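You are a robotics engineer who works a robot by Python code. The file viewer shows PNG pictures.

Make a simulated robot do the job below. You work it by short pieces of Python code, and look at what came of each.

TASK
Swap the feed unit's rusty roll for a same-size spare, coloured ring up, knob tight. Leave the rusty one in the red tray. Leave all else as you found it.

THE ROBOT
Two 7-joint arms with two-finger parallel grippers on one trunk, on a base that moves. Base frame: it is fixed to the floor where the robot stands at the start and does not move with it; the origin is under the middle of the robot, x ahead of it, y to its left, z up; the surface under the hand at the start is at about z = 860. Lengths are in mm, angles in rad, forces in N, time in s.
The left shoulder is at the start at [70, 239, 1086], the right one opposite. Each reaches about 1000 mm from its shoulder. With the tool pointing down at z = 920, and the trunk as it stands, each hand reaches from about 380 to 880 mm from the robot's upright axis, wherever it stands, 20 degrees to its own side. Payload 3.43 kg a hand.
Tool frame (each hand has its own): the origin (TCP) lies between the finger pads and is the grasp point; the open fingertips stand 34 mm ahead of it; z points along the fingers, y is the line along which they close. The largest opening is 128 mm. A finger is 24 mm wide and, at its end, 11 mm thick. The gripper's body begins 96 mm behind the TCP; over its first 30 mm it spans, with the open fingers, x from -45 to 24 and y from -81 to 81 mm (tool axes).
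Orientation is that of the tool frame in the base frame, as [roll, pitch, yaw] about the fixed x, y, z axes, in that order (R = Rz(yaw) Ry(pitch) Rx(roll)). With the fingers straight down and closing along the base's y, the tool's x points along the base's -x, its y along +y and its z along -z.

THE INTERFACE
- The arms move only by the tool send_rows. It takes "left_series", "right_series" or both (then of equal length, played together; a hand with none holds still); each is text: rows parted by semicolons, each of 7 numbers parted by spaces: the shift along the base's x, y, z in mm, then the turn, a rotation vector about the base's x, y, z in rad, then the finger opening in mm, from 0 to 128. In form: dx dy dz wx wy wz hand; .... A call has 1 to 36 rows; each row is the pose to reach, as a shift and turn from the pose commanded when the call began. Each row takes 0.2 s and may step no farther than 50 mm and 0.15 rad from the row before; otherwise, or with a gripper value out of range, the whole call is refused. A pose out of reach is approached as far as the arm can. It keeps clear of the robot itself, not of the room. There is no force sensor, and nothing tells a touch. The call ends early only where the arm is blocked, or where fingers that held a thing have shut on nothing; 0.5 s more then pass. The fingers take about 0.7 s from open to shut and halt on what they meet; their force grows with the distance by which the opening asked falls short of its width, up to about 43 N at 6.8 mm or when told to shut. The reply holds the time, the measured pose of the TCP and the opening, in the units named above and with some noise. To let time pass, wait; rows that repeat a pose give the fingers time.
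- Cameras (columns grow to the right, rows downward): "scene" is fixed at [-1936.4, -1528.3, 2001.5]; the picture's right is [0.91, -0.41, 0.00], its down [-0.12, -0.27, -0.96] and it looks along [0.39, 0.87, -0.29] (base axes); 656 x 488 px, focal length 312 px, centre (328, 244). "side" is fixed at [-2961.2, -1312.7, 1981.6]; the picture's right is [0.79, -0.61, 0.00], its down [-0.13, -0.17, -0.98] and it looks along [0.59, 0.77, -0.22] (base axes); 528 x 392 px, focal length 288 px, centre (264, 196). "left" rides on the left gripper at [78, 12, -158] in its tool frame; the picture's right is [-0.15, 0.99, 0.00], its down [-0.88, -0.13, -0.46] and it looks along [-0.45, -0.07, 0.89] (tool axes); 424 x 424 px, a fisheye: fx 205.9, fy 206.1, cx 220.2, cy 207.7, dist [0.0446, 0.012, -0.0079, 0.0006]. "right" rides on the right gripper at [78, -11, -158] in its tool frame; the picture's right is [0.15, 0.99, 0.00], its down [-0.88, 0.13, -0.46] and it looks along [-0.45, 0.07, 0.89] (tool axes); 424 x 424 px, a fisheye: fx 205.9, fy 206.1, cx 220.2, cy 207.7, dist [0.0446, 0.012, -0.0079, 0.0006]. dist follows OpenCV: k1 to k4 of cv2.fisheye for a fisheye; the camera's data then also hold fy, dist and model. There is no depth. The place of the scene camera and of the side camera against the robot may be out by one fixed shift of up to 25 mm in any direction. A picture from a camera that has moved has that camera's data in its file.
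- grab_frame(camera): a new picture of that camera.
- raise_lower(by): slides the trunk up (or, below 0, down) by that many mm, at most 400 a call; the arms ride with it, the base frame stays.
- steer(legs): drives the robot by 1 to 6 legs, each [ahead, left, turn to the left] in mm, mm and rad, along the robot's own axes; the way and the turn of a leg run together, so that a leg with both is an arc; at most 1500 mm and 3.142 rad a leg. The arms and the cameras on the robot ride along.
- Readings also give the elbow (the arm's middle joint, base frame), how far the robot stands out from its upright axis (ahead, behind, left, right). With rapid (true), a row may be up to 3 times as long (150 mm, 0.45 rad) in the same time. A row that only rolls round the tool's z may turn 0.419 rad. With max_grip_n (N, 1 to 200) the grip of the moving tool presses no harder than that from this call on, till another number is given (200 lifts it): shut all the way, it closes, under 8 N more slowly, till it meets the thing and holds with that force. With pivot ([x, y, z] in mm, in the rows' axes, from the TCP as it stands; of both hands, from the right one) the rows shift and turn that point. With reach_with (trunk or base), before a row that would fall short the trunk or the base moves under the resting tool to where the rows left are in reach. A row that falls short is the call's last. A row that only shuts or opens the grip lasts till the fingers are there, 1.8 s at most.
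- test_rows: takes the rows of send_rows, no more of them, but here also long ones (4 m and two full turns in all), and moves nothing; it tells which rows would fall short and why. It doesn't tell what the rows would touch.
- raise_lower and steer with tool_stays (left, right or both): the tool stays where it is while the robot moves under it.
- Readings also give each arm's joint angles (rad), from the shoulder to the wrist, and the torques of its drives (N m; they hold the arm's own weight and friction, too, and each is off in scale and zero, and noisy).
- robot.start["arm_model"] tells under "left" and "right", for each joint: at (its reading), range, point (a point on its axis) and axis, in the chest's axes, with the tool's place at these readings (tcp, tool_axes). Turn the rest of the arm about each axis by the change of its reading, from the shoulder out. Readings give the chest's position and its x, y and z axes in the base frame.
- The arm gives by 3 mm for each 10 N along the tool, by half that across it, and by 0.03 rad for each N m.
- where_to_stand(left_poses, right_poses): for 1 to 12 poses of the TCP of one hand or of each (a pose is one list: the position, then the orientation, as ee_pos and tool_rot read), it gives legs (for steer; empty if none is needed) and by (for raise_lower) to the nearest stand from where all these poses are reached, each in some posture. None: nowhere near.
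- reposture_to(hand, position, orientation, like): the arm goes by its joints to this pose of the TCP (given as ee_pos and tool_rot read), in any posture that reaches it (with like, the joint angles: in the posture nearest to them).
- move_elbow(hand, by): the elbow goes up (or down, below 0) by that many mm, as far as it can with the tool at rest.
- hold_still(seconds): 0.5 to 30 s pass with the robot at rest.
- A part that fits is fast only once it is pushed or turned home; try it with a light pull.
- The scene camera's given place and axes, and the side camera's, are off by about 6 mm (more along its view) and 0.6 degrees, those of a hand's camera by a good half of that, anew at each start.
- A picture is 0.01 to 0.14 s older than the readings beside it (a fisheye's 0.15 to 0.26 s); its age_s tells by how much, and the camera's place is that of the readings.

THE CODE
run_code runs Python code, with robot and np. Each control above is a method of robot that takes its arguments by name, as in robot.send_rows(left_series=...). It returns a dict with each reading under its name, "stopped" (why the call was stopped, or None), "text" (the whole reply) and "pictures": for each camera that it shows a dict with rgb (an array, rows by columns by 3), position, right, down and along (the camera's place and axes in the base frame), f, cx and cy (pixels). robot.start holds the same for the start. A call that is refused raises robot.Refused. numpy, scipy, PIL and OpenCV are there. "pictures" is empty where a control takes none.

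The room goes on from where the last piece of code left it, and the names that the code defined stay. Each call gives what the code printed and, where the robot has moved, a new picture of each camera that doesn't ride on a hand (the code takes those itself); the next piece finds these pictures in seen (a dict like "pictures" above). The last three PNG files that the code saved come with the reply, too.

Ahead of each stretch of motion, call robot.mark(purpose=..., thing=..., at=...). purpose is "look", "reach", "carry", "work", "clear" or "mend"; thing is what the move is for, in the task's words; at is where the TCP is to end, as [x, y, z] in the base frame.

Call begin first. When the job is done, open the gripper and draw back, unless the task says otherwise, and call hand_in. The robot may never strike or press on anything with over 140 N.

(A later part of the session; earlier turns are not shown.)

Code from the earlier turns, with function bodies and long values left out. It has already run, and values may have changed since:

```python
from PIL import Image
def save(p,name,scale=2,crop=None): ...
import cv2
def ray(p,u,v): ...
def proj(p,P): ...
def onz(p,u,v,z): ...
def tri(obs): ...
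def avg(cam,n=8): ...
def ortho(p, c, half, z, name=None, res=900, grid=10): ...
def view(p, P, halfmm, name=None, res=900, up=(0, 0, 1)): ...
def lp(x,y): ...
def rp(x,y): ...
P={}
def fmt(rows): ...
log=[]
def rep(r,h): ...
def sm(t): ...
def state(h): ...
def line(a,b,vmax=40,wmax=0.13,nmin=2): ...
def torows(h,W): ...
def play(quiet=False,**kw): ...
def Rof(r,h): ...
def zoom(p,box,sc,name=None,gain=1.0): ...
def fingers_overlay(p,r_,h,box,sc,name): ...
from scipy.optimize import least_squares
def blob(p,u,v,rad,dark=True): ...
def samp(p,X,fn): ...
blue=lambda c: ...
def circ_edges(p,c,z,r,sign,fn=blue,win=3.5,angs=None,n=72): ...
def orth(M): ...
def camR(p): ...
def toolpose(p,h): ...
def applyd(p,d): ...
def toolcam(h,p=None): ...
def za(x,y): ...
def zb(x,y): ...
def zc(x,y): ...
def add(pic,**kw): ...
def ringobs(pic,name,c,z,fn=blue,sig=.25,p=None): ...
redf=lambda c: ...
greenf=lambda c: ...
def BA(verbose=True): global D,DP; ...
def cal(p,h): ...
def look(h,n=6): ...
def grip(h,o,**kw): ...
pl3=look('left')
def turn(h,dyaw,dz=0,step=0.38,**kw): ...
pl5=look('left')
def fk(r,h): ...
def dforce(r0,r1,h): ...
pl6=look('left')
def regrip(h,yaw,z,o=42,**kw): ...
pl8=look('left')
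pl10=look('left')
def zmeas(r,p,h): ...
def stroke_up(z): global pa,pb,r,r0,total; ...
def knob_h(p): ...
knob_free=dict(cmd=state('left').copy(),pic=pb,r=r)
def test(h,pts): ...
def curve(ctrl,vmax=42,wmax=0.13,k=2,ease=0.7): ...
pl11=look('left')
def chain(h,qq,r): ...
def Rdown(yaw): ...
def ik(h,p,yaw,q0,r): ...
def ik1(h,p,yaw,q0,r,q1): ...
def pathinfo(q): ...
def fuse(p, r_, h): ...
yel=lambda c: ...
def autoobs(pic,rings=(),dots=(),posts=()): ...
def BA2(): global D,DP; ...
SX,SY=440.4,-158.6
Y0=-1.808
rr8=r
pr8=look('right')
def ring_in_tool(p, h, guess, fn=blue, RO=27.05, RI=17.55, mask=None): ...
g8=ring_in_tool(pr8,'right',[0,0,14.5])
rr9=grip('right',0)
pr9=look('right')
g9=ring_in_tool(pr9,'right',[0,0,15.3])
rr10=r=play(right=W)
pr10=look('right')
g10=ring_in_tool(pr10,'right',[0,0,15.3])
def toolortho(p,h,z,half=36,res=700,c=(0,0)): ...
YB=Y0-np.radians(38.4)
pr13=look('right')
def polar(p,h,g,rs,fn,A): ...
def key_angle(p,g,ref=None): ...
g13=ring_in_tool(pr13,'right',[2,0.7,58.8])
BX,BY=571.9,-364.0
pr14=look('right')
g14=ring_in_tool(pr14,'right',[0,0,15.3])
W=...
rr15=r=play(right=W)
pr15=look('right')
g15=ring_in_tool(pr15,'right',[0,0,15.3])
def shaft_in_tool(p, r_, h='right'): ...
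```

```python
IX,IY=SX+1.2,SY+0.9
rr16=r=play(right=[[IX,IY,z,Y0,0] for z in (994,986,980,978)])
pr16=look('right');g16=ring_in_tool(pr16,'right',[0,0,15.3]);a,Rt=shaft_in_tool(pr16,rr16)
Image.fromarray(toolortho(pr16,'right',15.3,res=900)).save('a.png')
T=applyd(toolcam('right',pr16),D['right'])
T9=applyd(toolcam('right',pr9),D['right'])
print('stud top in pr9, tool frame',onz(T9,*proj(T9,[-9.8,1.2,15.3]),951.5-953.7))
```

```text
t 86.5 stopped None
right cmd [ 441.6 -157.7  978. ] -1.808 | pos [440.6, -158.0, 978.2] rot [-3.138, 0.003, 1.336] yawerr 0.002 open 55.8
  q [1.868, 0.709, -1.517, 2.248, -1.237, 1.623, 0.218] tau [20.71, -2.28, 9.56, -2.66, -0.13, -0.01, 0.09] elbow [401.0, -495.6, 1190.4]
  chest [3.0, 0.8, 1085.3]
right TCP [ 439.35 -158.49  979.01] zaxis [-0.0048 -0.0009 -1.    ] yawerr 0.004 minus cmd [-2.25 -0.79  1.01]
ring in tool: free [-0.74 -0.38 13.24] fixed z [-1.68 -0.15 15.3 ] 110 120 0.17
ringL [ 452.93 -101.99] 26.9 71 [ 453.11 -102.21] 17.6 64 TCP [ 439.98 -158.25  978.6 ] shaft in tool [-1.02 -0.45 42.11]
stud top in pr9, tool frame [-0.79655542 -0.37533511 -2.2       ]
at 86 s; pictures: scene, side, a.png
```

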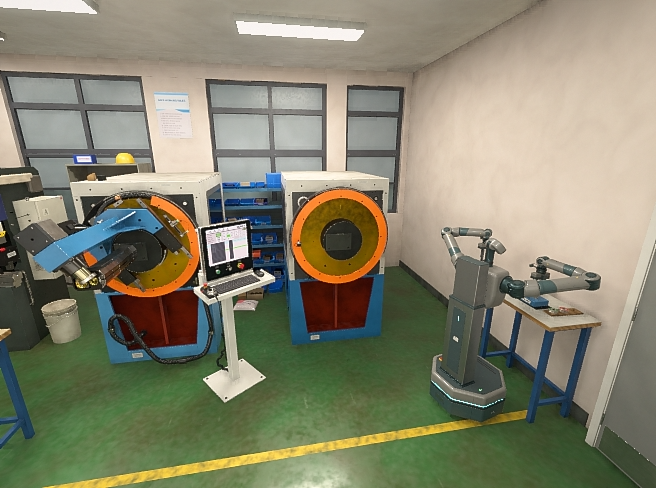

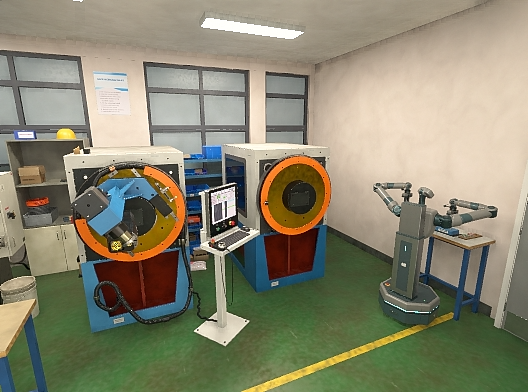

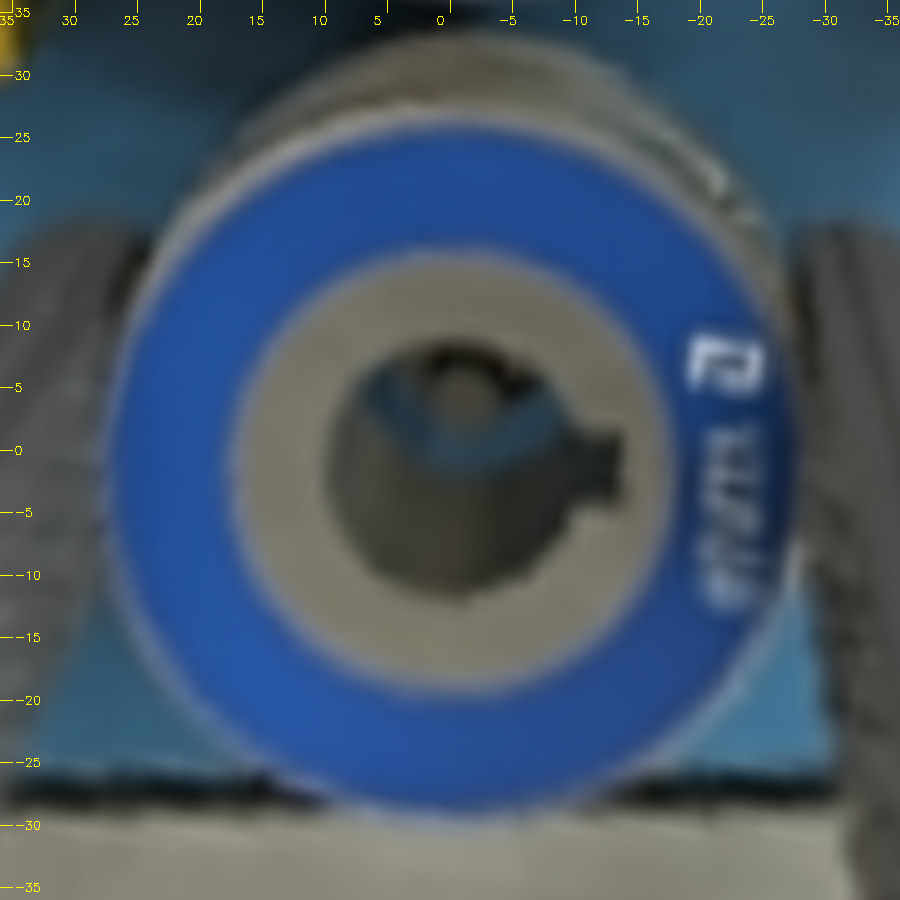

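```python
IX,IY=IX-0.2,IY+0.3
for zs in [(975,972,969,966),(962,959,956),(953,950.5,949)]:
    r=play(right=[[IX,IY,z,Y0,0] for z in zs])
    p=look('right');lag=zmeas(r,p,'right')[2]-zs[-1];print('lag',lag);dforce(rr16,r,'right')
    g=ring_in_tool(p,'right',[0,0,15.3]);shaft_in_tool(p,r)
    if lag>2.6 or r['stopped']: break
pr17=p;rr17=r
Image.fromarray(np.hstack([toolortho(q,'right',15.3) for q in (pr9,pr17)])).save('a.png')
```

```text
t 87.6 stopped None
right cmd [ 441.4 -157.4  966. ] -1.808 | pos [440.6, -157.8, 966.5] rot [-3.136, 0.005, 1.335] yawerr 0.001 open 55.8
  q [1.847, 0.707, -1.527, 2.255, -1.264, 1.613, 0.223] tau [20.88, -3.14, 10.28, -3.09, -0.59, -0.26, 0.09] elbow [402.5, -493.5, 1182.1]
  chest [2.9, 0.7, 1085.3]
right TCP [ 440.43 -157.48  967.14] zaxis [-0.0082 -0.0022 -1.    ] yawerr 0.0016 minus cmd [-0.97 -0.08  1.14]
lag 0.8177570760121853
fk [ 436.8 -156.5  968.8] dfk [  1.1   0.9 -11.4] force by arm [ 1.35  2.68  0.44 -0.37 -0.14  0.  ]
ring in tool: free [-0.86 -0.31 13.65] fixed z [-1.6  -0.11 15.3 ] 105 120 0.17
ringL [ 453.02 -101.33] 26.84 70 [ 453.22 -101.6 ] 17.59 61 TCP [ 440.52 -157.64  966.82] shaft in tool [-1.06 -0.85 30.33]
t 88.5 stopped None
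right cmd [ 441.4 -157.4  956. ] -1.808 | pos [441.6, -157.5, 957.2] rot [-3.136, 0.003, 1.335] yawerr 0.001 open 55.8
  q [1.829, 0.71, -1.534, 2.264, -1.286, 1.604, 0.225] tau [20.19, -1.83, 10.07, -3.2, -0.98, -0.2, 0.11] elbow [405.1, -493.5, 1177.2]
  chest [2.5, 0.7, 1085.3]
right TCP [ 440.9  -158.05  957.99] zaxis [-0.005 -0.002 -1.   ] yawerr 0.0024 minus cmd [-0.5  -0.65  1.99]
lag 1.596376980256764
fk [ 436.5 -156.8  959.4] dfk [  0.7   0.6 -20.8] force by arm [ 1.9  -0.73 -1.66  0.38 -0.39 -0.02]
ring in tool: free [-0.91 -0.3  13.79] fixed z [-1.59 -0.12 15.3 ] 103 120 0.17
ringL [ 453.91 -101.73] 27.05 72 [ 454.04 -101.96] 17.65 59 TCP [ 441.25 -157.78  957.6 ] shaft in tool [-1.34 -0.77 21.11]
t 89.3 stopped None
right cmd [ 441.4 -157.4  949. ] -1.808 | pos [441.4, -157.8, 951.3] rot [-3.138, 0.003, 1.335] yawerr 0.001 open 55.8
  q [1.833, 0.71, -1.557, 2.269, -1.299, 1.587, 0.227] tau [20.63, -2.29, 8.9, -3.9, -0.9, -0.44, 0.02] elbow [405.1, -493.5, 1177.2]
  chest [3.9, 1.3, 1085.5]
right TCP [ 441.73 -157.34  951.94] zaxis [-0.0052 -0.0025 -1.    ] yawerr 0.0032 minus cmd [0.33 0.06 2.94]
lag 2.6177572554056496
fk [ 438.3 -156.2  953.8] dfk [  2.6   1.2 -26.5] force by arm [ 4.48  0.92 -2.33  0.18  0.28  0.07]
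ring in tool: free [-0.95 -0.28 13.87] fixed z [-1.59 -0.1  15.3 ] 111 120 0.18
ringL [ 454.3  -101.83] 27.35 72 [ 454.49 -102.11] 17.86 57 TCP [ 441.56 -157.57  951.62] shaft in tool [-1.64 -0.64 15.13]
at 89 s; pictures: scene, side, a.png
```

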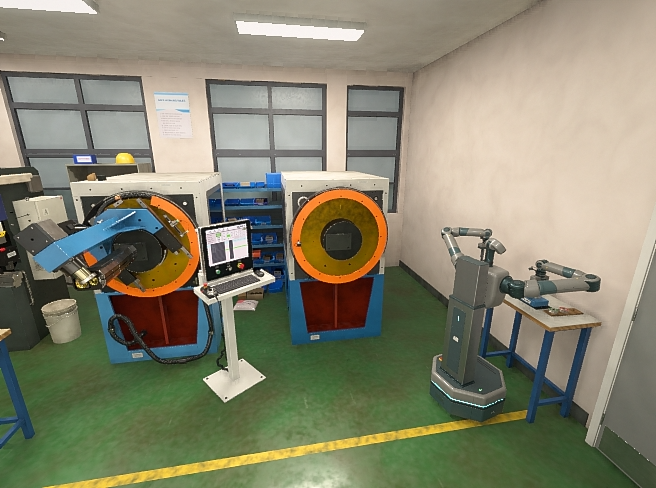

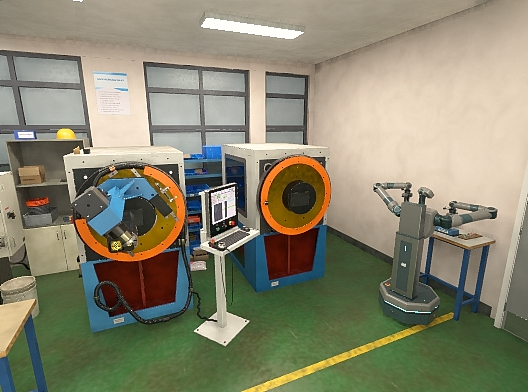

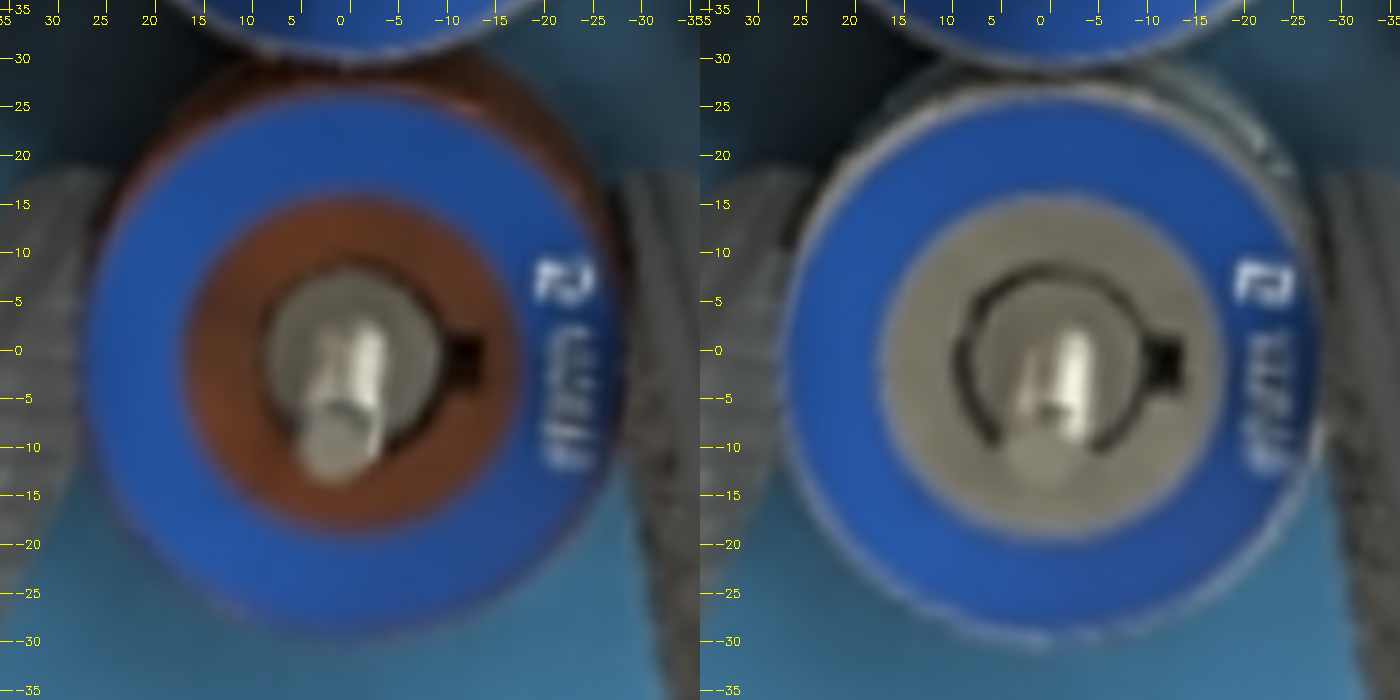

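```python
robot.mark(purpose='clear',thing="spare roll on the shaft",at=[440,-425,1060])
r=play(right=[[IX,IY,950.5,Y0,74]]*3)
pr18=look('right');ring_in_tool(pr18,'right',[0,0,15.3]);shaft_in_tool(pr18,r)
assert r['right_opening']>68
W=[[IX,IY,z,Y0,74] for z in (958,974,995)]
W+=list(curve([W[-1],[IX,IY,1055,Y0,74],[440,-425,1060,-0.5,74]],vmax=42,wmax=.135,ease=0.5))
r=play(right=W)
pr19=look('right');rr19=r
robot.mark(purpose='carry',thing="knob back onto the stud",at=[441,-158,980])
W=curve([state('left'),[440,-40,1070,4.48,0],[441.3,-157.7,1055,4.48,0],[441.3,-157.7,998,4.48,0]],vmax=42,ease=0.8)
rl20=r=play(left=W)
pl20=look('left');pr20=avg('right')
def ringR_in_left(p,r_):
    t=zmeas(r_,p,'left');z=t[2]-936.5
    g=ring_in_tool(p,'left',[0,0,z]);shaft_in_tool(p,r_,'left');return g
ringR_in_left(knob_free['pic'],knob_free['r']);ringR_in_left(pl20,rl20)
Image.fromarray(np.hstack([zoom(p,(175,140,260,225),8,gain=1.5) for p in (knob_free['pic'],pl20)])).save('a.png')
Image.fromarray(np.hstack([view(cal(p,'right'),(441,-150,945),50,res=700) for p in (pr19,pr20)])).save('b.png')
```

```text
t 90.2 stopped None
right cmd [ 441.4 -157.4  950.5] -1.808 | pos [441.9, -157.1, 951.2] rot [-3.137, -0.004, 1.334] yawerr 0.0 open 73.6
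  q [1.831, 0.714, -1.553, 2.271, -1.3, 1.583, 0.225] tau [19.6, -2.31, 8.75, -1.95, 0.05, 0.1, 0.05] elbow [402.6, -496.1, 1176.3]
  chest [4.3, 1.5, 1085.5]
right TCP [ 442.04 -158.05  953.67] zaxis [-0.0015  0.0056 -1.    ] yawerr 0.0023 minus cmd [ 0.64 -0.65  3.17]
ring in tool: free [-2.01 -1.51 14.25] fixed z [-2.49 -1.41 15.3 ] 118 120 0.15
ringL [ 453.4 -102.5] 27.43 72 [ 453.55 -102.74] 17.89 58 TCP [ 441.97 -157.58  952.44] shaft in tool [-2.71 -1.78 15.93]
t 94.7 stopped None
right cmd [ 440. -425. 1060.] -0.5 | pos [441.7, -424.7, 1059.9] rot [3.14, -0.003, 2.638] yawerr -0.004 open 73.6
  q [1.88, 1.255, -1.309, 2.039, -1.208, 2.011, -1.759] tau [13.6, -6.53, 8.87, -1.69, -0.01, 0.09, 0.15] elbow [223.5, -638.1, 1144.5]
  chest [3.2, 1.4, 1086.0]
right TCP [ 441.97 -426.14 1061.95] zaxis [-0.0008 -0.0006 -1.    ] yawerr -0.0033 minus cmd [ 1.97 -1.14  1.95]
t 99.2 stopped None
left cmd [ 441.3 -157.7  998. ] 4.48 | pos [440.7, -162.7, 1000.4] rot [-3.137, 0.003, 1.337] yawerr -0.001 open 30.2
  q [2.311, -0.133, -1.944, 1.682, -0.81, 1.127, 2.829] tau [14.69, 6.57, 6.39, -4.65, -0.09, -0.04, 0.02] elbow [392.6, 151.7, 1362.2]
  chest [4.3, -1.4, 1085.8]
left TCP [ 440.98 -161.13  999.78] zaxis [-0.0029  0.     -1.    ] yawerr -0.0007 minus cmd [-0.32 -3.43  1.78]
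ring in tool: free [ 1.15  1.02 41.97] fixed z [-0.43  0.62 49.19] 48 49 0.3
ringL [ 452.85 -101.61] 27.26 72 [ 453.05 -101.47] 17.82 66 TCP [ 440.73 -158.63  985.69] shaft in tool [-0.35 -1.53 49.2 ]
ring in tool: free [ 2.99 -0.89 63.91] fixed z [ 3.06 -0.87 63.59] 60 70 0.13
ringL [ 454.08 -101.84] 27.1 71 [ 454.27 -101.69] 17.73 70 TCP [ 440.84 -161.92 1000.09] shaft in tool [ 2.95 -1.02 63.59]
at 99 s; pictures: scene, side, a.png, b.png
```

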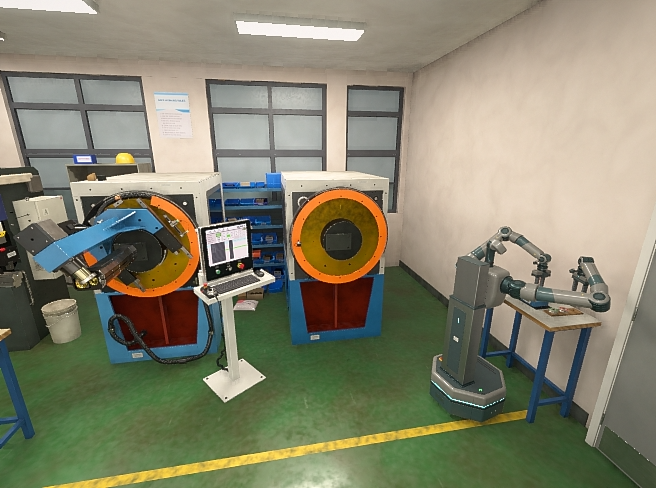

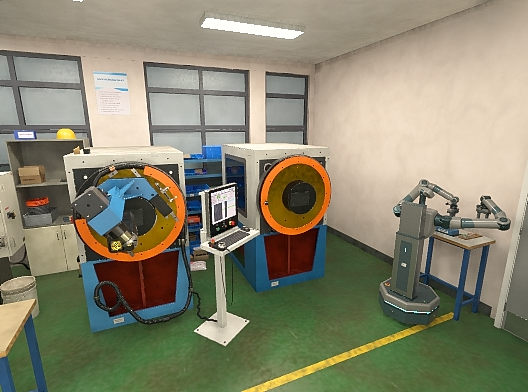

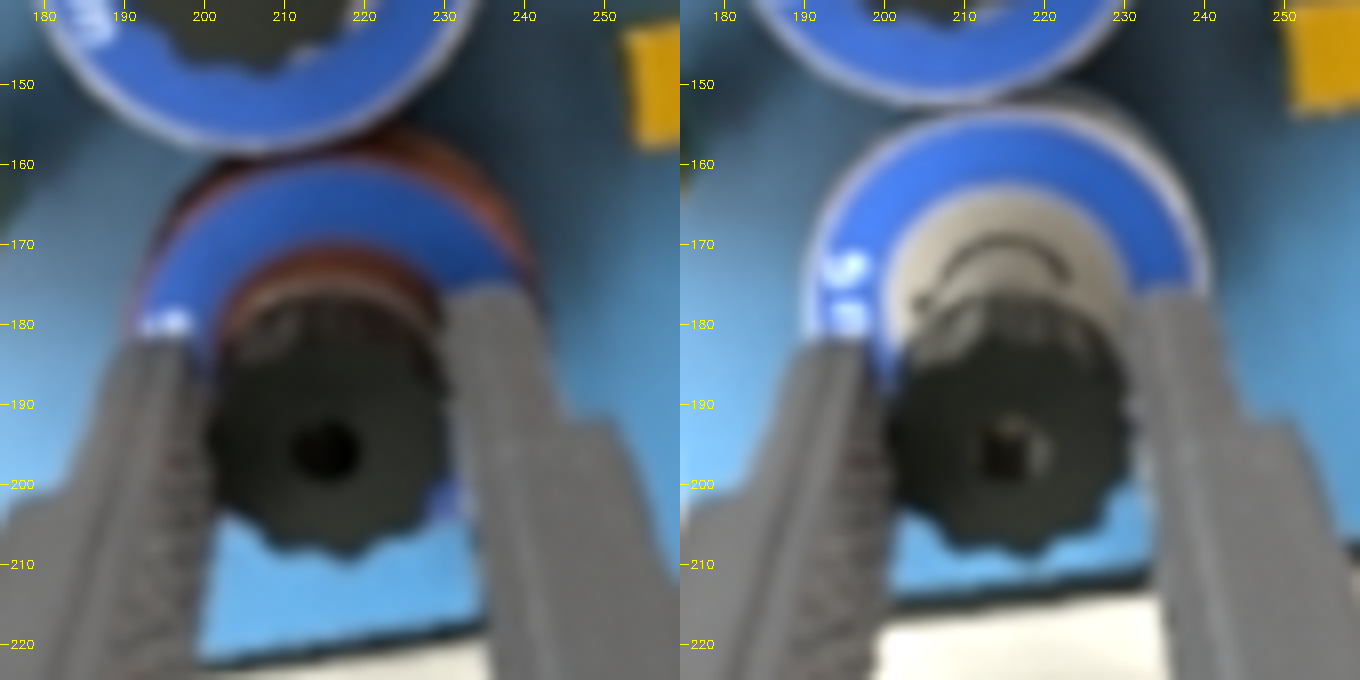

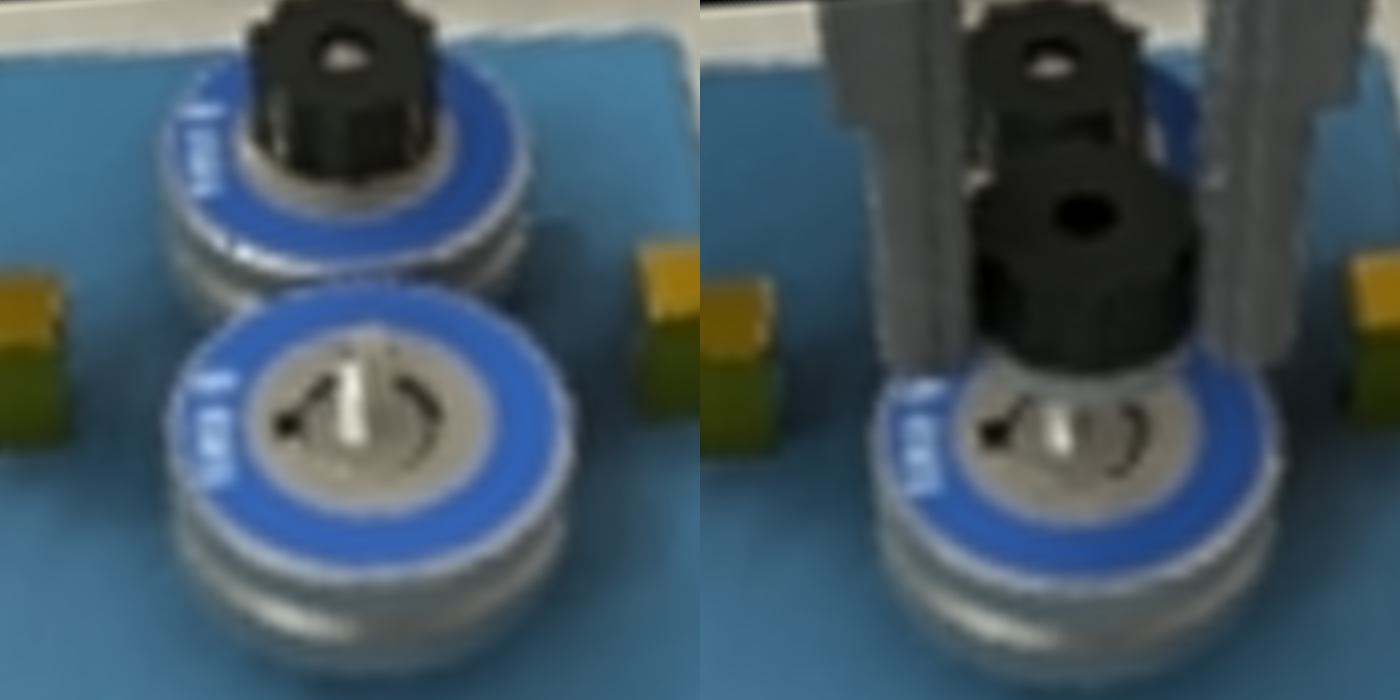

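```python
for nm,p in [('free',knob_free['pic']),('parked',pl11),('now',pl20)]:
    T=applyd(toolcam('left',p),D['left']);uv=blob(p,215.3,196,7)
    print(nm,uv.round(2),onz(T,*uv,18.5).round(2))
for nm,p,r_ in [('pl3',pl3,log[2]),('pl5',pl5,log[4]),('pl6',pl6,log[5]),('pl8',pl8,log[8]),('pl10',pl10,log[11])]:
    T=applyd(toolcam('left',p),D['left']);uv=blob(p,215.3,195,7,False);t=zmeas(r_,p,'left')
    print(nm,'stud',uv.round(2),onz(T,*uv,t[2]-953.7).round(2));shaft_in_tool(p,r_,'left')
c=cal(pr20,'right')
o=circ_edges(cal(pr19,'right'),(440.6,-158.3),936.5,27,-1);print(o[0],o[1])
o=circ_edges(c,(440.6,-158.3),936.5,27,-1);print(o[0],o[1])
uv=blob(c,*proj(c,[440.6,-161.5,981]),5);print(uv,onz(c,*uv,981.5))
Image.fromarray(np.hstack([toolortho(p,'left',18.5,half=25) for p in (knob_free['pic'],pl20)])*1).save('a.png')
```

```text
free [215.68 196.24] [-0.49 -0.06 18.5 ]
parked [215.66 196.6 ] [-0.86 -0.15 18.5 ]
now [214.81 197.07] [-1.22 -1.02 18.5 ]
pl3 stud [215.59 195.11] [-0.17 -0.14 20.47]
ringL [ 455.1  -101.44] 27.12 72 [ 455.69 -101.49] 17.78 57 TCP [ 441.21 -158.14  974.17] shaft in tool [-0.62  0.08 37.67]
pl5 stud [215.58 194.94] [-0.58 -0.24 21.84]
ringL [ 453.23 -101.17] 27.09 68 [ 453.21 -101.01] 17.8 52 TCP [ 440.31 -158.22  975.54] shaft in tool [-0.7  -0.77 39.04]
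pl6 stud [215.48 194.8 ] [-0.35 -0.3  21.69]
ringL [ 453.06 -101.29] 27.14 70 [ 453.16 -101.22] 17.72 65 TCP [ 440.68 -158.2   975.39] shaft in tool [-0.44 -1.46 38.89]
pl8 stud [215.53 193.73] [-0.29 -0.29 24.14]
ringL [ 453.79 -101.72] 27.2 72 [ 453.88 -101.66] 17.79 65 TCP [ 440.68 -158.73  977.84] shaft in tool [-0.09 -0.65 41.34]
pl10 stud [215.26 193.79] [-0.51 -0.6  24.58]
ringL [ 453.31 -101.48] 27.13 71 [ 453.42 -101.42] 17.72 65 TCP [ 439.88 -158.32  978.28] shaft in tool [-0.31 -0.34 41.79]
[ 441.94237133 -156.04051988] 27.19938801570941
[ 442.28551166 -158.00415752] 27.162779669151103
[401.66207997 122.27220499] [ 442.34310743 -161.55892354  981.5       ]
at 99 s; pictures: a.png
```

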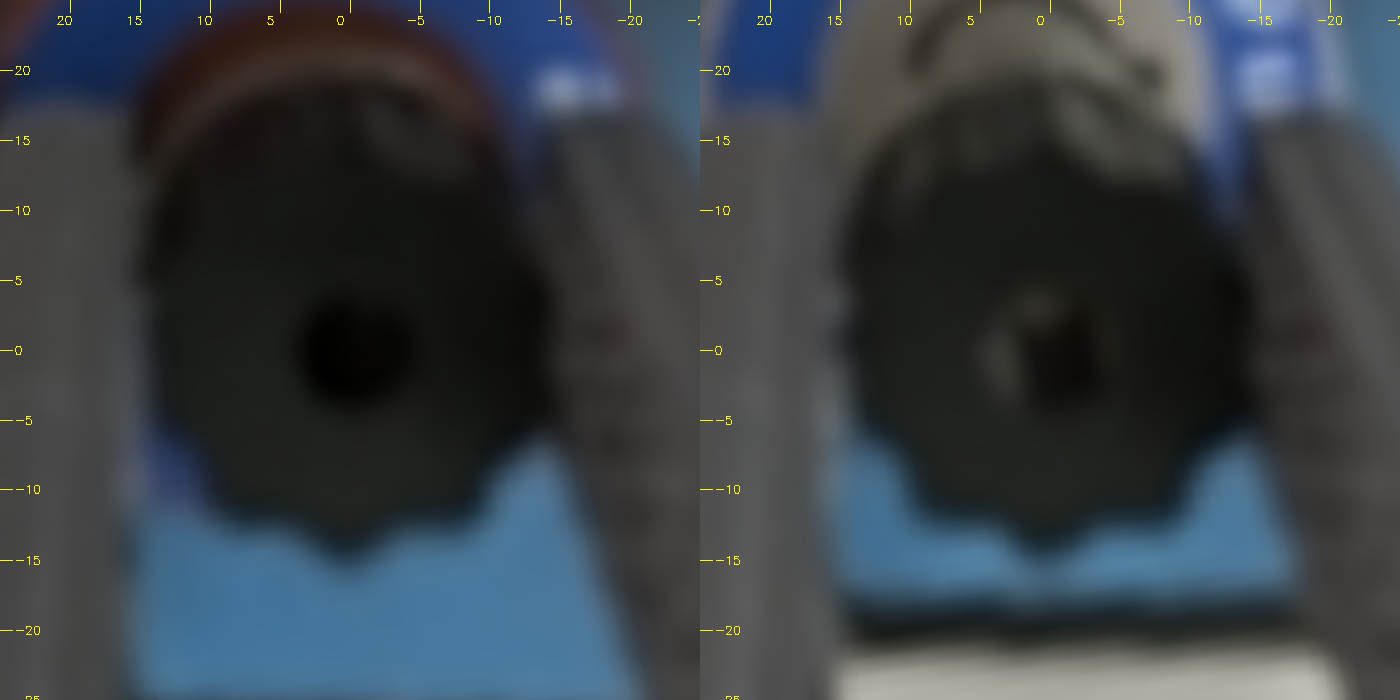

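```python
NX,NY=441.65,-154.2
rl21=r=play(left=[[441.5,-155.5,996,4.48,0],[NX,NY,994,4.48,0]])
pl21=look('left');pr21=avg('right')
ringR_in_left(pl21,rl21)
def knob_by_right(p,ztop):
    c=cal(p,'right')
    o=circ_edges(c,(441.5,-158.3),936.5,27,-1)
    uv=blob(c,*proj(c,[*o[0],ztop]),5);k=onz(c,*uv,ztop);print('ring',o[0].round(2),round(o[1],2),'knob',k.round(2),'diff',(o[0]-k[:2]).round(2))
knob_by_right(pr21,zmeas(r,pl21,'left')[2]-18.5)
Image.fromarray(np.hstack([view(cal(p,'right'),(441,-150,945),50,res=700) for p in (pr20,pr21)])).save('b.png')
```

```text
t 100.1 stopped None
left cmd [ 441.6 -154.2  994. ] 4.48 | pos [439.4, -156.4, 995.5] rot [-3.137, 0.001, 1.337] yawerr -0.001 open 30.2
  q [2.309, -0.124, -1.953, 1.703, -0.817, 1.115, 2.833] tau [14.76, 7.25, 6.35, -3.65, -0.09, -0.22, 0.0] elbow [389.4, 156.2, 1359.3]
  chest [4.2, -1.4, 1085.8]
left TCP [ 442.09 -157.1   995.22] zaxis [-0.0033  0.0011 -1.    ] yawerr 0.0004 minus cmd [ 0.44 -2.9   1.22]
ring in tool: free [-2.13  0.32 60.22] fixed z [-1.8   0.42 58.86] 48 58 0.1
ringL [ 454.08 -101.71] 27.05 71 [ 454.33 -101.6 ] 17.75 68 TCP [ 440.75 -156.75  995.36] shaft in tool [-2.03  0.27 58.86]
ring [ 442.11 -158.02] 27.15 knob [ 442.24 -155.66  976.86] diff [-0.13 -2.37]
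at 100 s; pictures: scene, side, b.png
```

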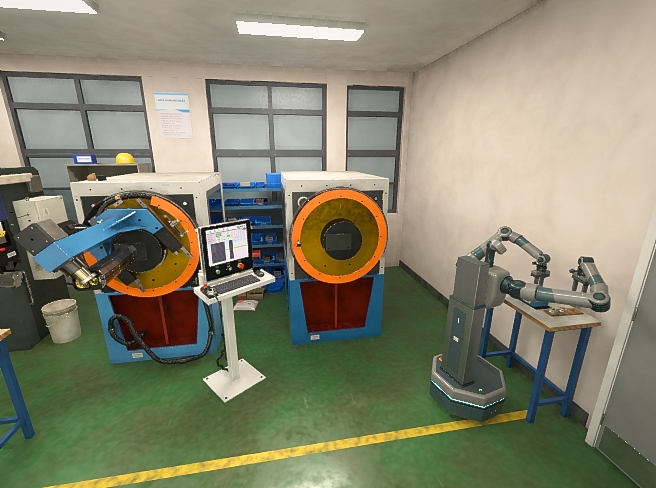

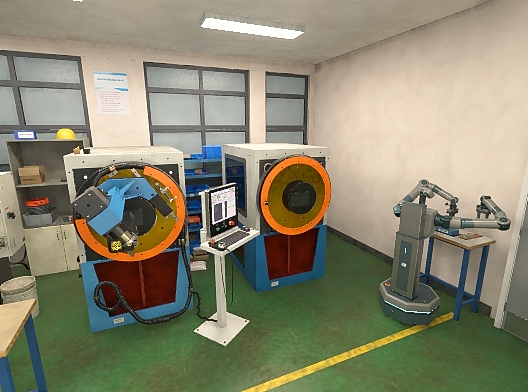

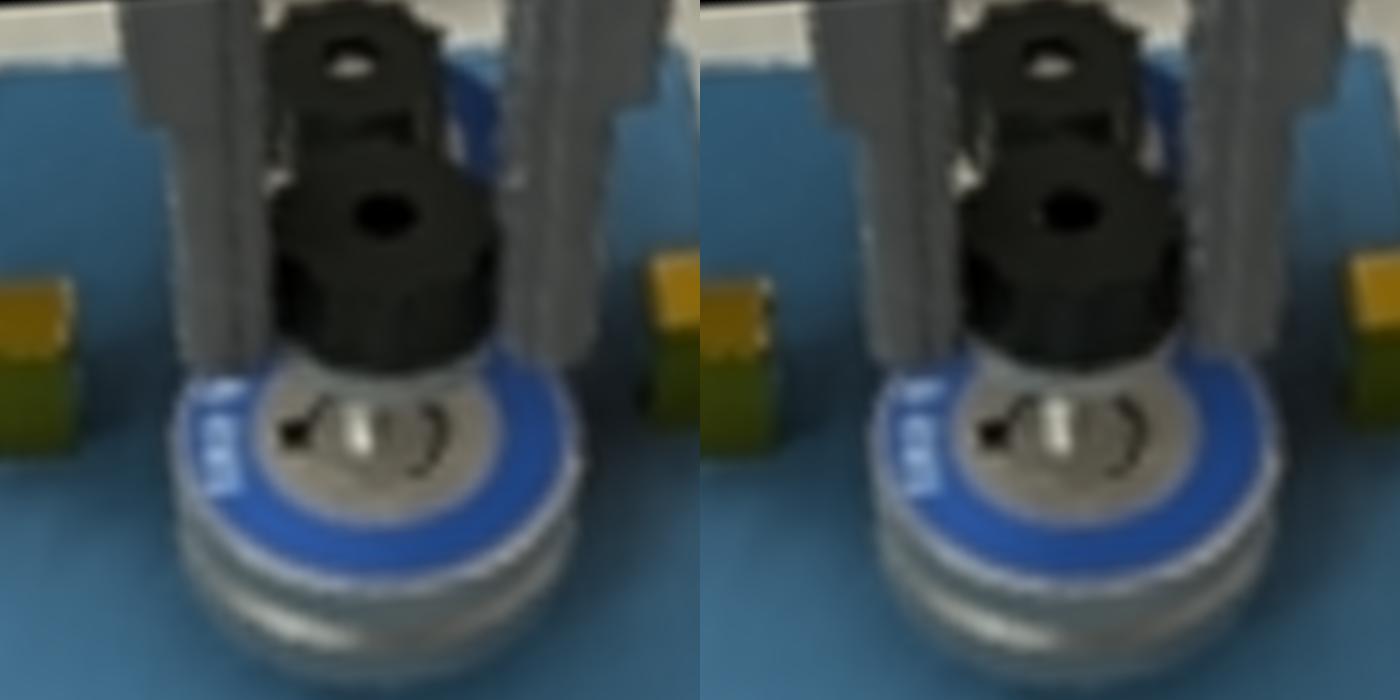

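```python
NX,NY=441.65,-155.9
rl22=r=play(left=[[NX,NY,992.5,4.48,0]])
pl22=look('left');pr22=avg('right')
g=ringR_in_left(pl22,rl22);knob_by_right(pr22,zmeas(r,pl22,'left')[2]-18.5)
e=g[:2]-[-0.4,0.0];print('err',e)
if np.hypot(*e)<0.75:
    r=play(left=[[NX,NY,z,4.48,0] for z in (990.5,988,985.5)])
    p=look('left');lag=zmeas(r,p,'left')[2]-985.5;print('lag',lag);dforce(rl22,r,'left');ringR_in_left(p,r)
    pr22b=avg('right')
    Image.fromarray(np.hstack([view(cal(p,'right'),(441,-150,945),50,res=700) for p in (pr22,pr22b)])).save('b.png')
```

```text
t 100.7 stopped None
left cmd [ 441.6 -155.9  992.5] 4.48 | pos [440.8, -158.4, 993.6] rot [-3.137, 0.001, 1.337] yawerr -0.001 open 30.2
  q [2.307, -0.127, -1.953, 1.702, -0.817, 1.114, 2.834] tau [14.09, 6.33, 6.37, -3.81, -0.19, -0.24, 0.03] elbow [391.0, 153.1, 1359.8]
  chest [4.3, -1.5, 1085.8]
left TCP [ 440.42 -157.22  994.74] zaxis [-0.004  0.001 -1.   ] yawerr 0.0008 minus cmd [-1.23 -1.32  2.24]
ring in tool: free [-2.01  0.6  59.09] fixed z [-1.67  0.7  57.67] 50 57 0.11
ringL [ 454.16 -102.76] 26.97 71 [ 454.39 -102.68] 17.69 68 TCP [ 440.61 -157.81  994.17] shaft in tool [-1.99  0.49 57.67]
ring [ 442.13 -158.11] 27.16 knob [ 442.4  -154.64  975.67] diff [-0.27 -3.46]
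err [-1.27000669  0.70088974]
at 101 s; pictures: scene, side
```

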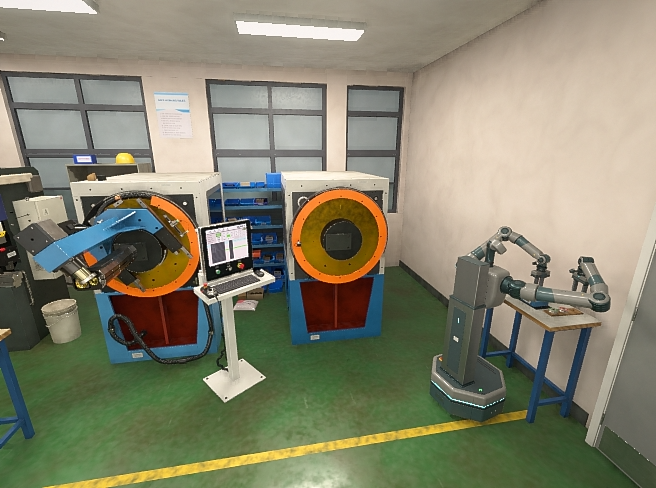

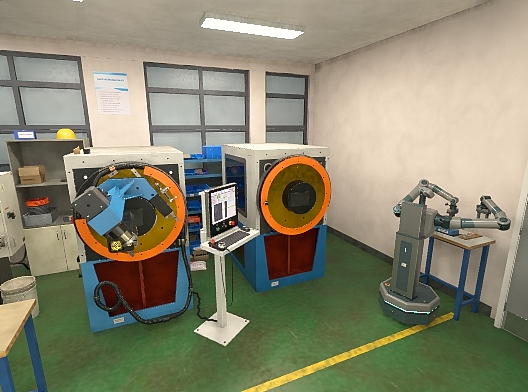

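```python
NX,NY=441.8,-157.6
rl23=r=play(left=[[NX,NY,991.0,4.48,0]])
pl23=look('left');pr23=avg('right')
g=ringR_in_left(pl23,rl23);knob_by_right(pr23,zmeas(r,pl23,'left')[2]-18.5)
e=g[:2]-[-0.4,0.0];print('err',e)
Image.fromarray(np.hstack([view(cal(p,'right'),(441,-150,945),50,res=700) for p in (pr22,pr23)])).save('b.png')
```

```text
t 101.3 stopped None
left cmd [ 441.8 -157.6  991. ] 4.48 | pos [439.8, -159.7, 991.8] rot [-3.137, 0.001, 1.337] yawerr -0.001 open 30.2
  q [2.306, -0.133, -1.955, 1.7, -0.819, 1.11, 2.836] tau [14.29, 6.56, 6.41, -3.36, -0.27, -0.22, 0.02] elbow [391.4, 151.7, 1359.5]
  chest [4.3, -1.5, 1085.8]
left TCP [ 440.21 -158.98  991.54] zaxis [-0.0041 -0.0002 -1.    ] yawerr -0.0006 minus cmd [-1.59 -1.38  0.54]
ring in tool: free [ 0.01  0.74 57.3 ] fixed z [ 0.51  0.89 55.17] 54 59 0.11
ringL [ 454.26 -102.27] 26.95 71 [ 454.48 -102.14] 17.63 70 TCP [ 440.   -159.34  991.67] shaft in tool [ 0.2   0.68 55.17]
ring [ 442.25 -158.17] 27.15 knob [ 442.11 -156.32  973.17] diff [ 0.13 -1.85]
err [0.90575279 0.89287486]
at 101 s; pictures: scene, side, b.png
```

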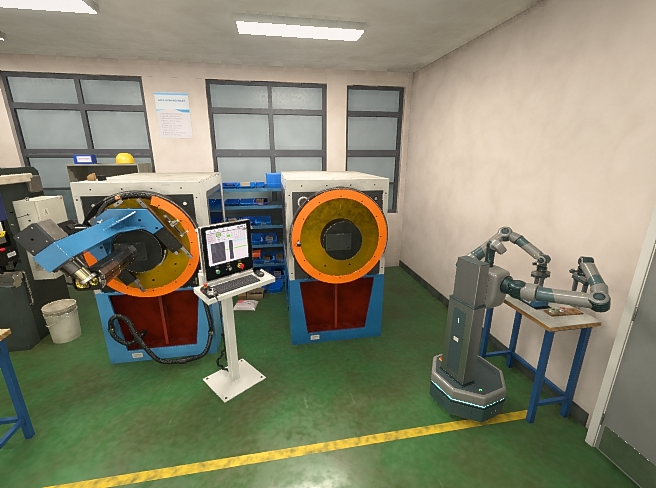

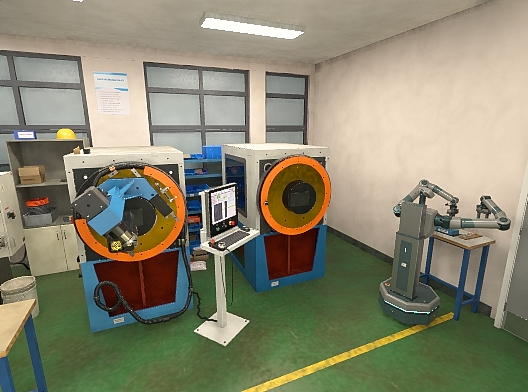

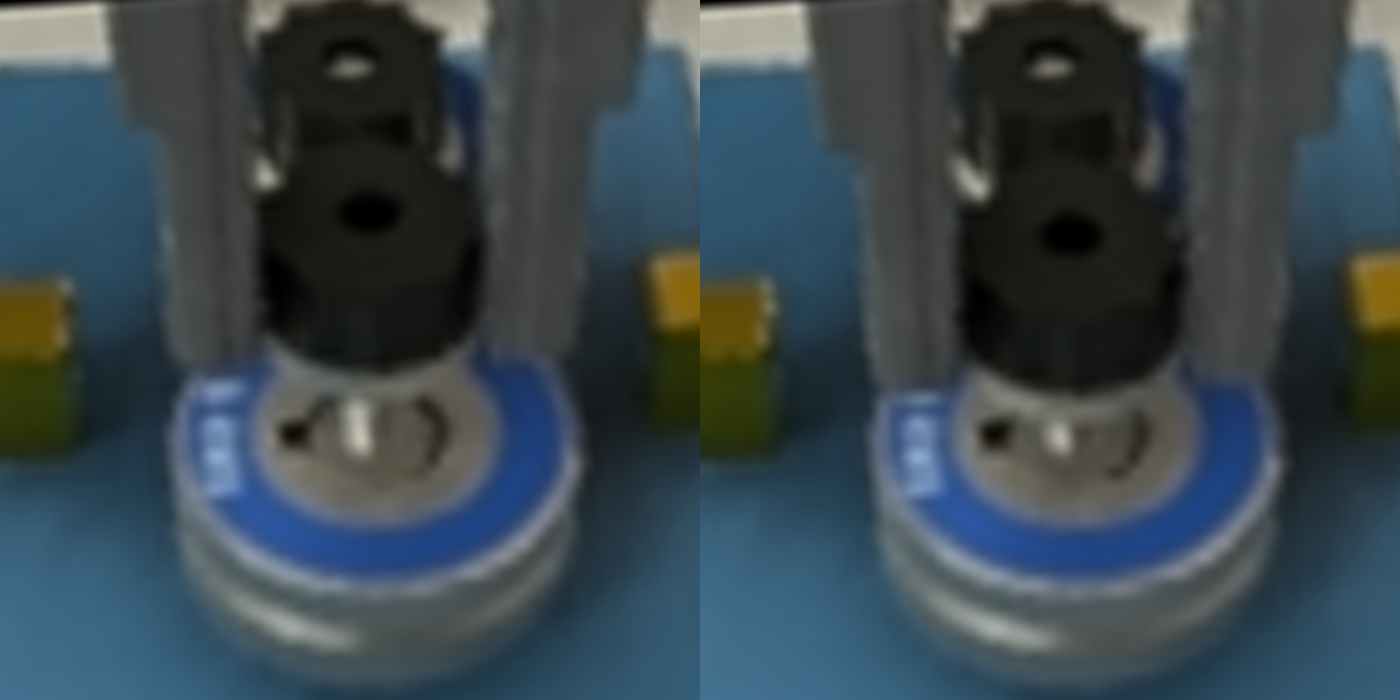

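```python
NX,NY=442.5,-157.3
rl24=r=play(left=[[NX,NY,z,4.48,0] for z in (990,988.5,986.5,984.5)])
pl24=p=look('left');lag=zmeas(r,p,'left')[2]-984.5;print('lag',lag);dforce(rl23,r,'left');ringR_in_left(p,r)
pr24=avg('right');knob_by_right(pr24,zmeas(r,p,'left')[2]-18.5)
Image.fromarray(np.hstack([view(cal(p,'right'),(441,-150,945),50,res=700) for p in (pr23,pr24)])).save('b.png')
```

```text
t 102.6 stopped None
left cmd [ 442.5 -157.3  984.5] 4.48 | pos [439.5, -158.5, 985.9] rot [-3.137, 0.003, 1.337] yawerr -0.001 open 30.2
  q [2.299, -0.133, -1.963, 1.709, -0.827, 1.096, 2.84] tau [13.83, 6.67, 5.62, -3.88, -0.25, 0.39, -0.01] elbow [391.9, 154.6, 1355.3]
  chest [4.1, -1.6, 1085.8]
left TCP [ 441.73 -157.9   985.6 ] zaxis [-0.003  -0.0015 -1.    ] yawerr 0.0002 minus cmd [-0.77 -0.6   1.1 ]
lag 1.2480504898987874
fk [ 437.  -156.   987.6] dfk [ 0.2  1.1 -6.4] force by arm [ 3.13 -1.47  0.42  0.95  0.83 -0.03]
ring in tool: free [-0.33  0.26 49.51] fixed z [-0.26  0.28 49.25] 47 50 0.16
ringL [ 454.17 -101.71] 27.07 71 [ 454.38 -101.63] 17.73 68 TCP [ 440.61 -158.2   985.75] shaft in tool [-0.49  0.08 49.25]
ring [ 442.2  -157.76] 27.18 knob [ 442.06 -156.97  967.25] diff [ 0.14 -0.79]
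at 103 s; pictures: scene, side, b.png
```

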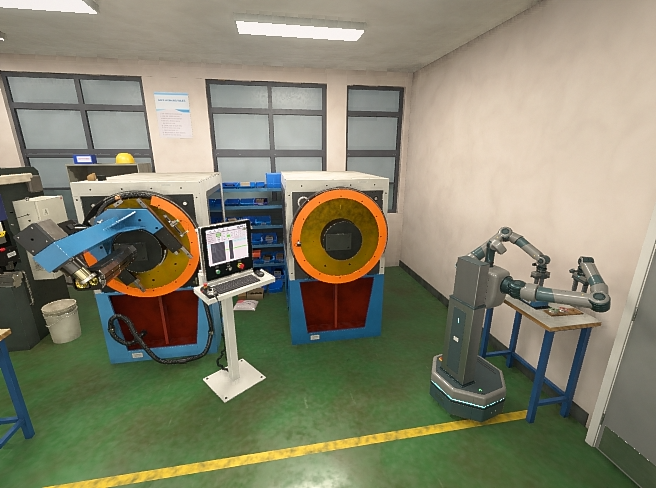

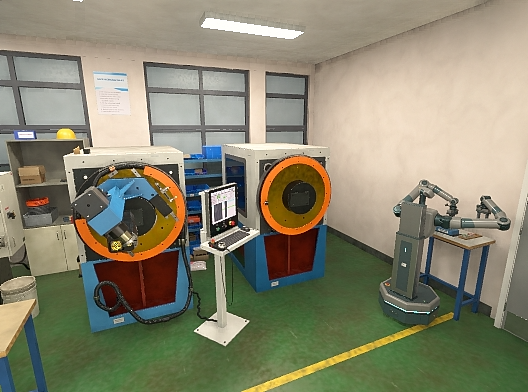

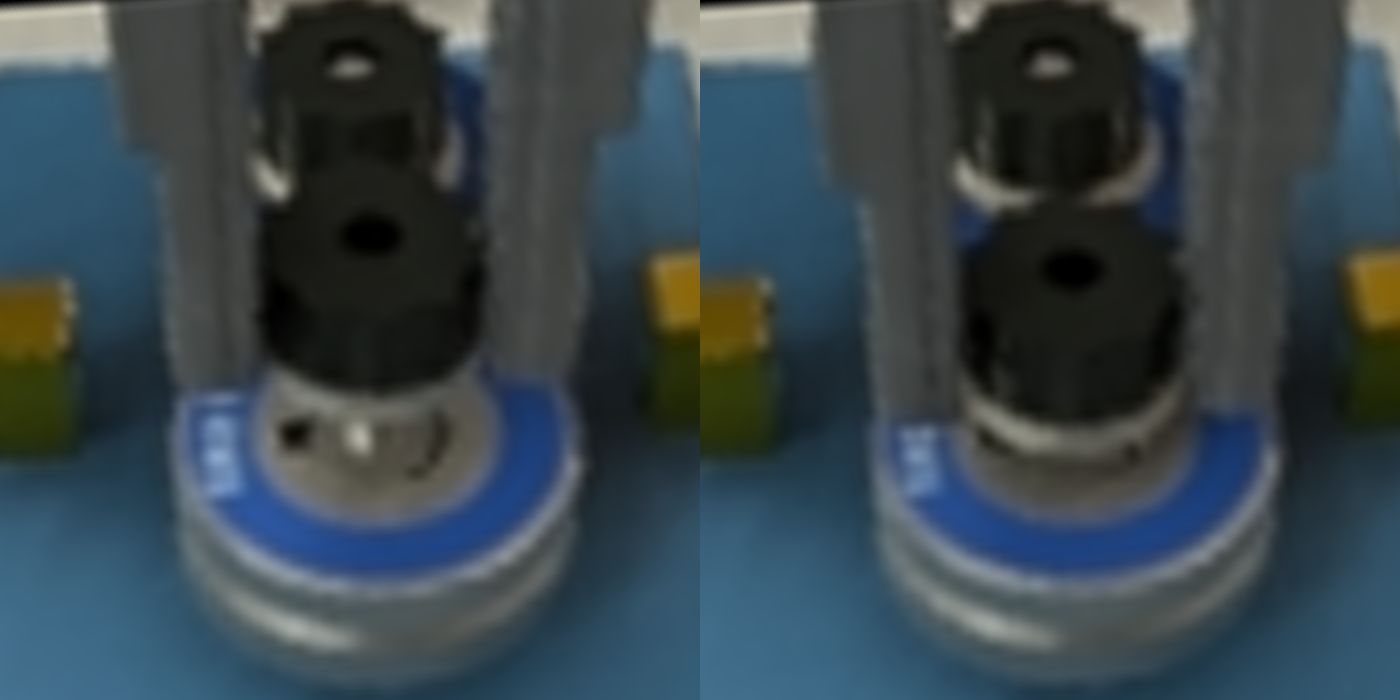

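```python
robot.mark(purpose='work',thing="screw the knob tight",at=[441,-158,974])
KX,KY=441.5,-157.5
W=[[NX,NY,z,4.48,0] for z in (981.5,978.5,976.5)]
rl25=r=play(left=W);p=look('left');print('lag',zmeas(r,p,'left')[2]-976.5);dforce(rl24,r,'left')
def knob_top(p):
    c=cal(p,'right')
    o=circ_edges(c,(442,-158),936.5,27.1,-1,angs=np.radians(np.arange(-180,-40,3)))
    E=np.array([onz(c,*uv,936.5) for uv in o[2]])
    q=least_squares(lambda q:np.hypot(*(E[:,:2]-q).T)-27.15,[442,-158]).x
    zs=np.arange(953,972,.25);v=samp(c,np.array([[*q,z] for z in zs]),lambda c:c.mean(2));z0=zs[np.argmin(v)]
    uv=blob(c,*proj(c,[*q,z0]),4.5)
    z=least_squares(lambda z:proj(c,[*q,z[0]])-uv,[z0]).x[0]
    print('knob top',q.round(2),z0,round(z,2));return z
rs=[pr24,avg('right')]
s=state('left')
r=play(left=line(s,[KX,KY,975.3,-1.175,0],wmax=0.33));down=5.655
p=look('left');print('lag',zmeas(r,p,'left')[2]-975.3)
rs.append(avg('right'))
for p in rs: knob_top(p)
Image.fromarray(np.hstack([view(cal(p,'right'),(441,-150,945),50,res=520) for p in rs[-3:]])).save('b.png')
```

```text
t 103.4 stopped None
left cmd [ 442.5 -157.3  976.5] 4.48 | pos [440.6, -158.3, 979.5] rot [-3.137, 0.001, 1.337] yawerr -0.001 open 30.2
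  q [2.293, -0.138, -1.97, 1.712, -0.834, 1.086, 2.845] tau [13.87, 6.48, 4.53, -4.25, -0.29, 0.13, 0.01] elbow [392.3, 151.5, 1354.6]
  chest [3.9, -1.6, 1085.8]
left TCP [ 441.11 -158.43  979.27] zaxis [-0.0029  0.0003 -1.    ] yawerr -0.003 minus cmd [-1.39 -1.13  2.77]
lag 2.882515990915408
fk [ 437.2 -156.4  981.8] dfk [ 0.2 -0.4 -5.8] force by arm [ 1.76 -0.56 -1.49 -0.08  0.27  0.03]
t 108.2 stopped None
left cmd [ 441.5 -157.5  975.3] -1.175 | pos [440.1, -158.5, 978.5] rot [-3.138, 0.002, 1.969] yawerr 0.002 open 30.2
  q [1.719, -0.08, -1.365, 1.714, -1.396, 1.735, -2.491] tau [15.16, 1.65, 7.17, -0.18, -0.4, 0.35, -0.01] elbow [489.9, 173.9, 1157.4]
  chest [4.0, -3.2, 1086.0]
left TCP [ 440.86 -158.57  978.78] zaxis [-0.0032 -0.0032 -1.    ] yawerr 0.0024 minus cmd [-0.64 -1.07  3.48]
lag 3.339804875097684
knob top [ 442.21 -157.8 ] 966.5 967.95
knob top [ 442.15 -157.88] 962.5 963.99
knob top [ 439.49 -157.11] 960.5 960.02
at 108 s; pictures: scene, side, b.png
```

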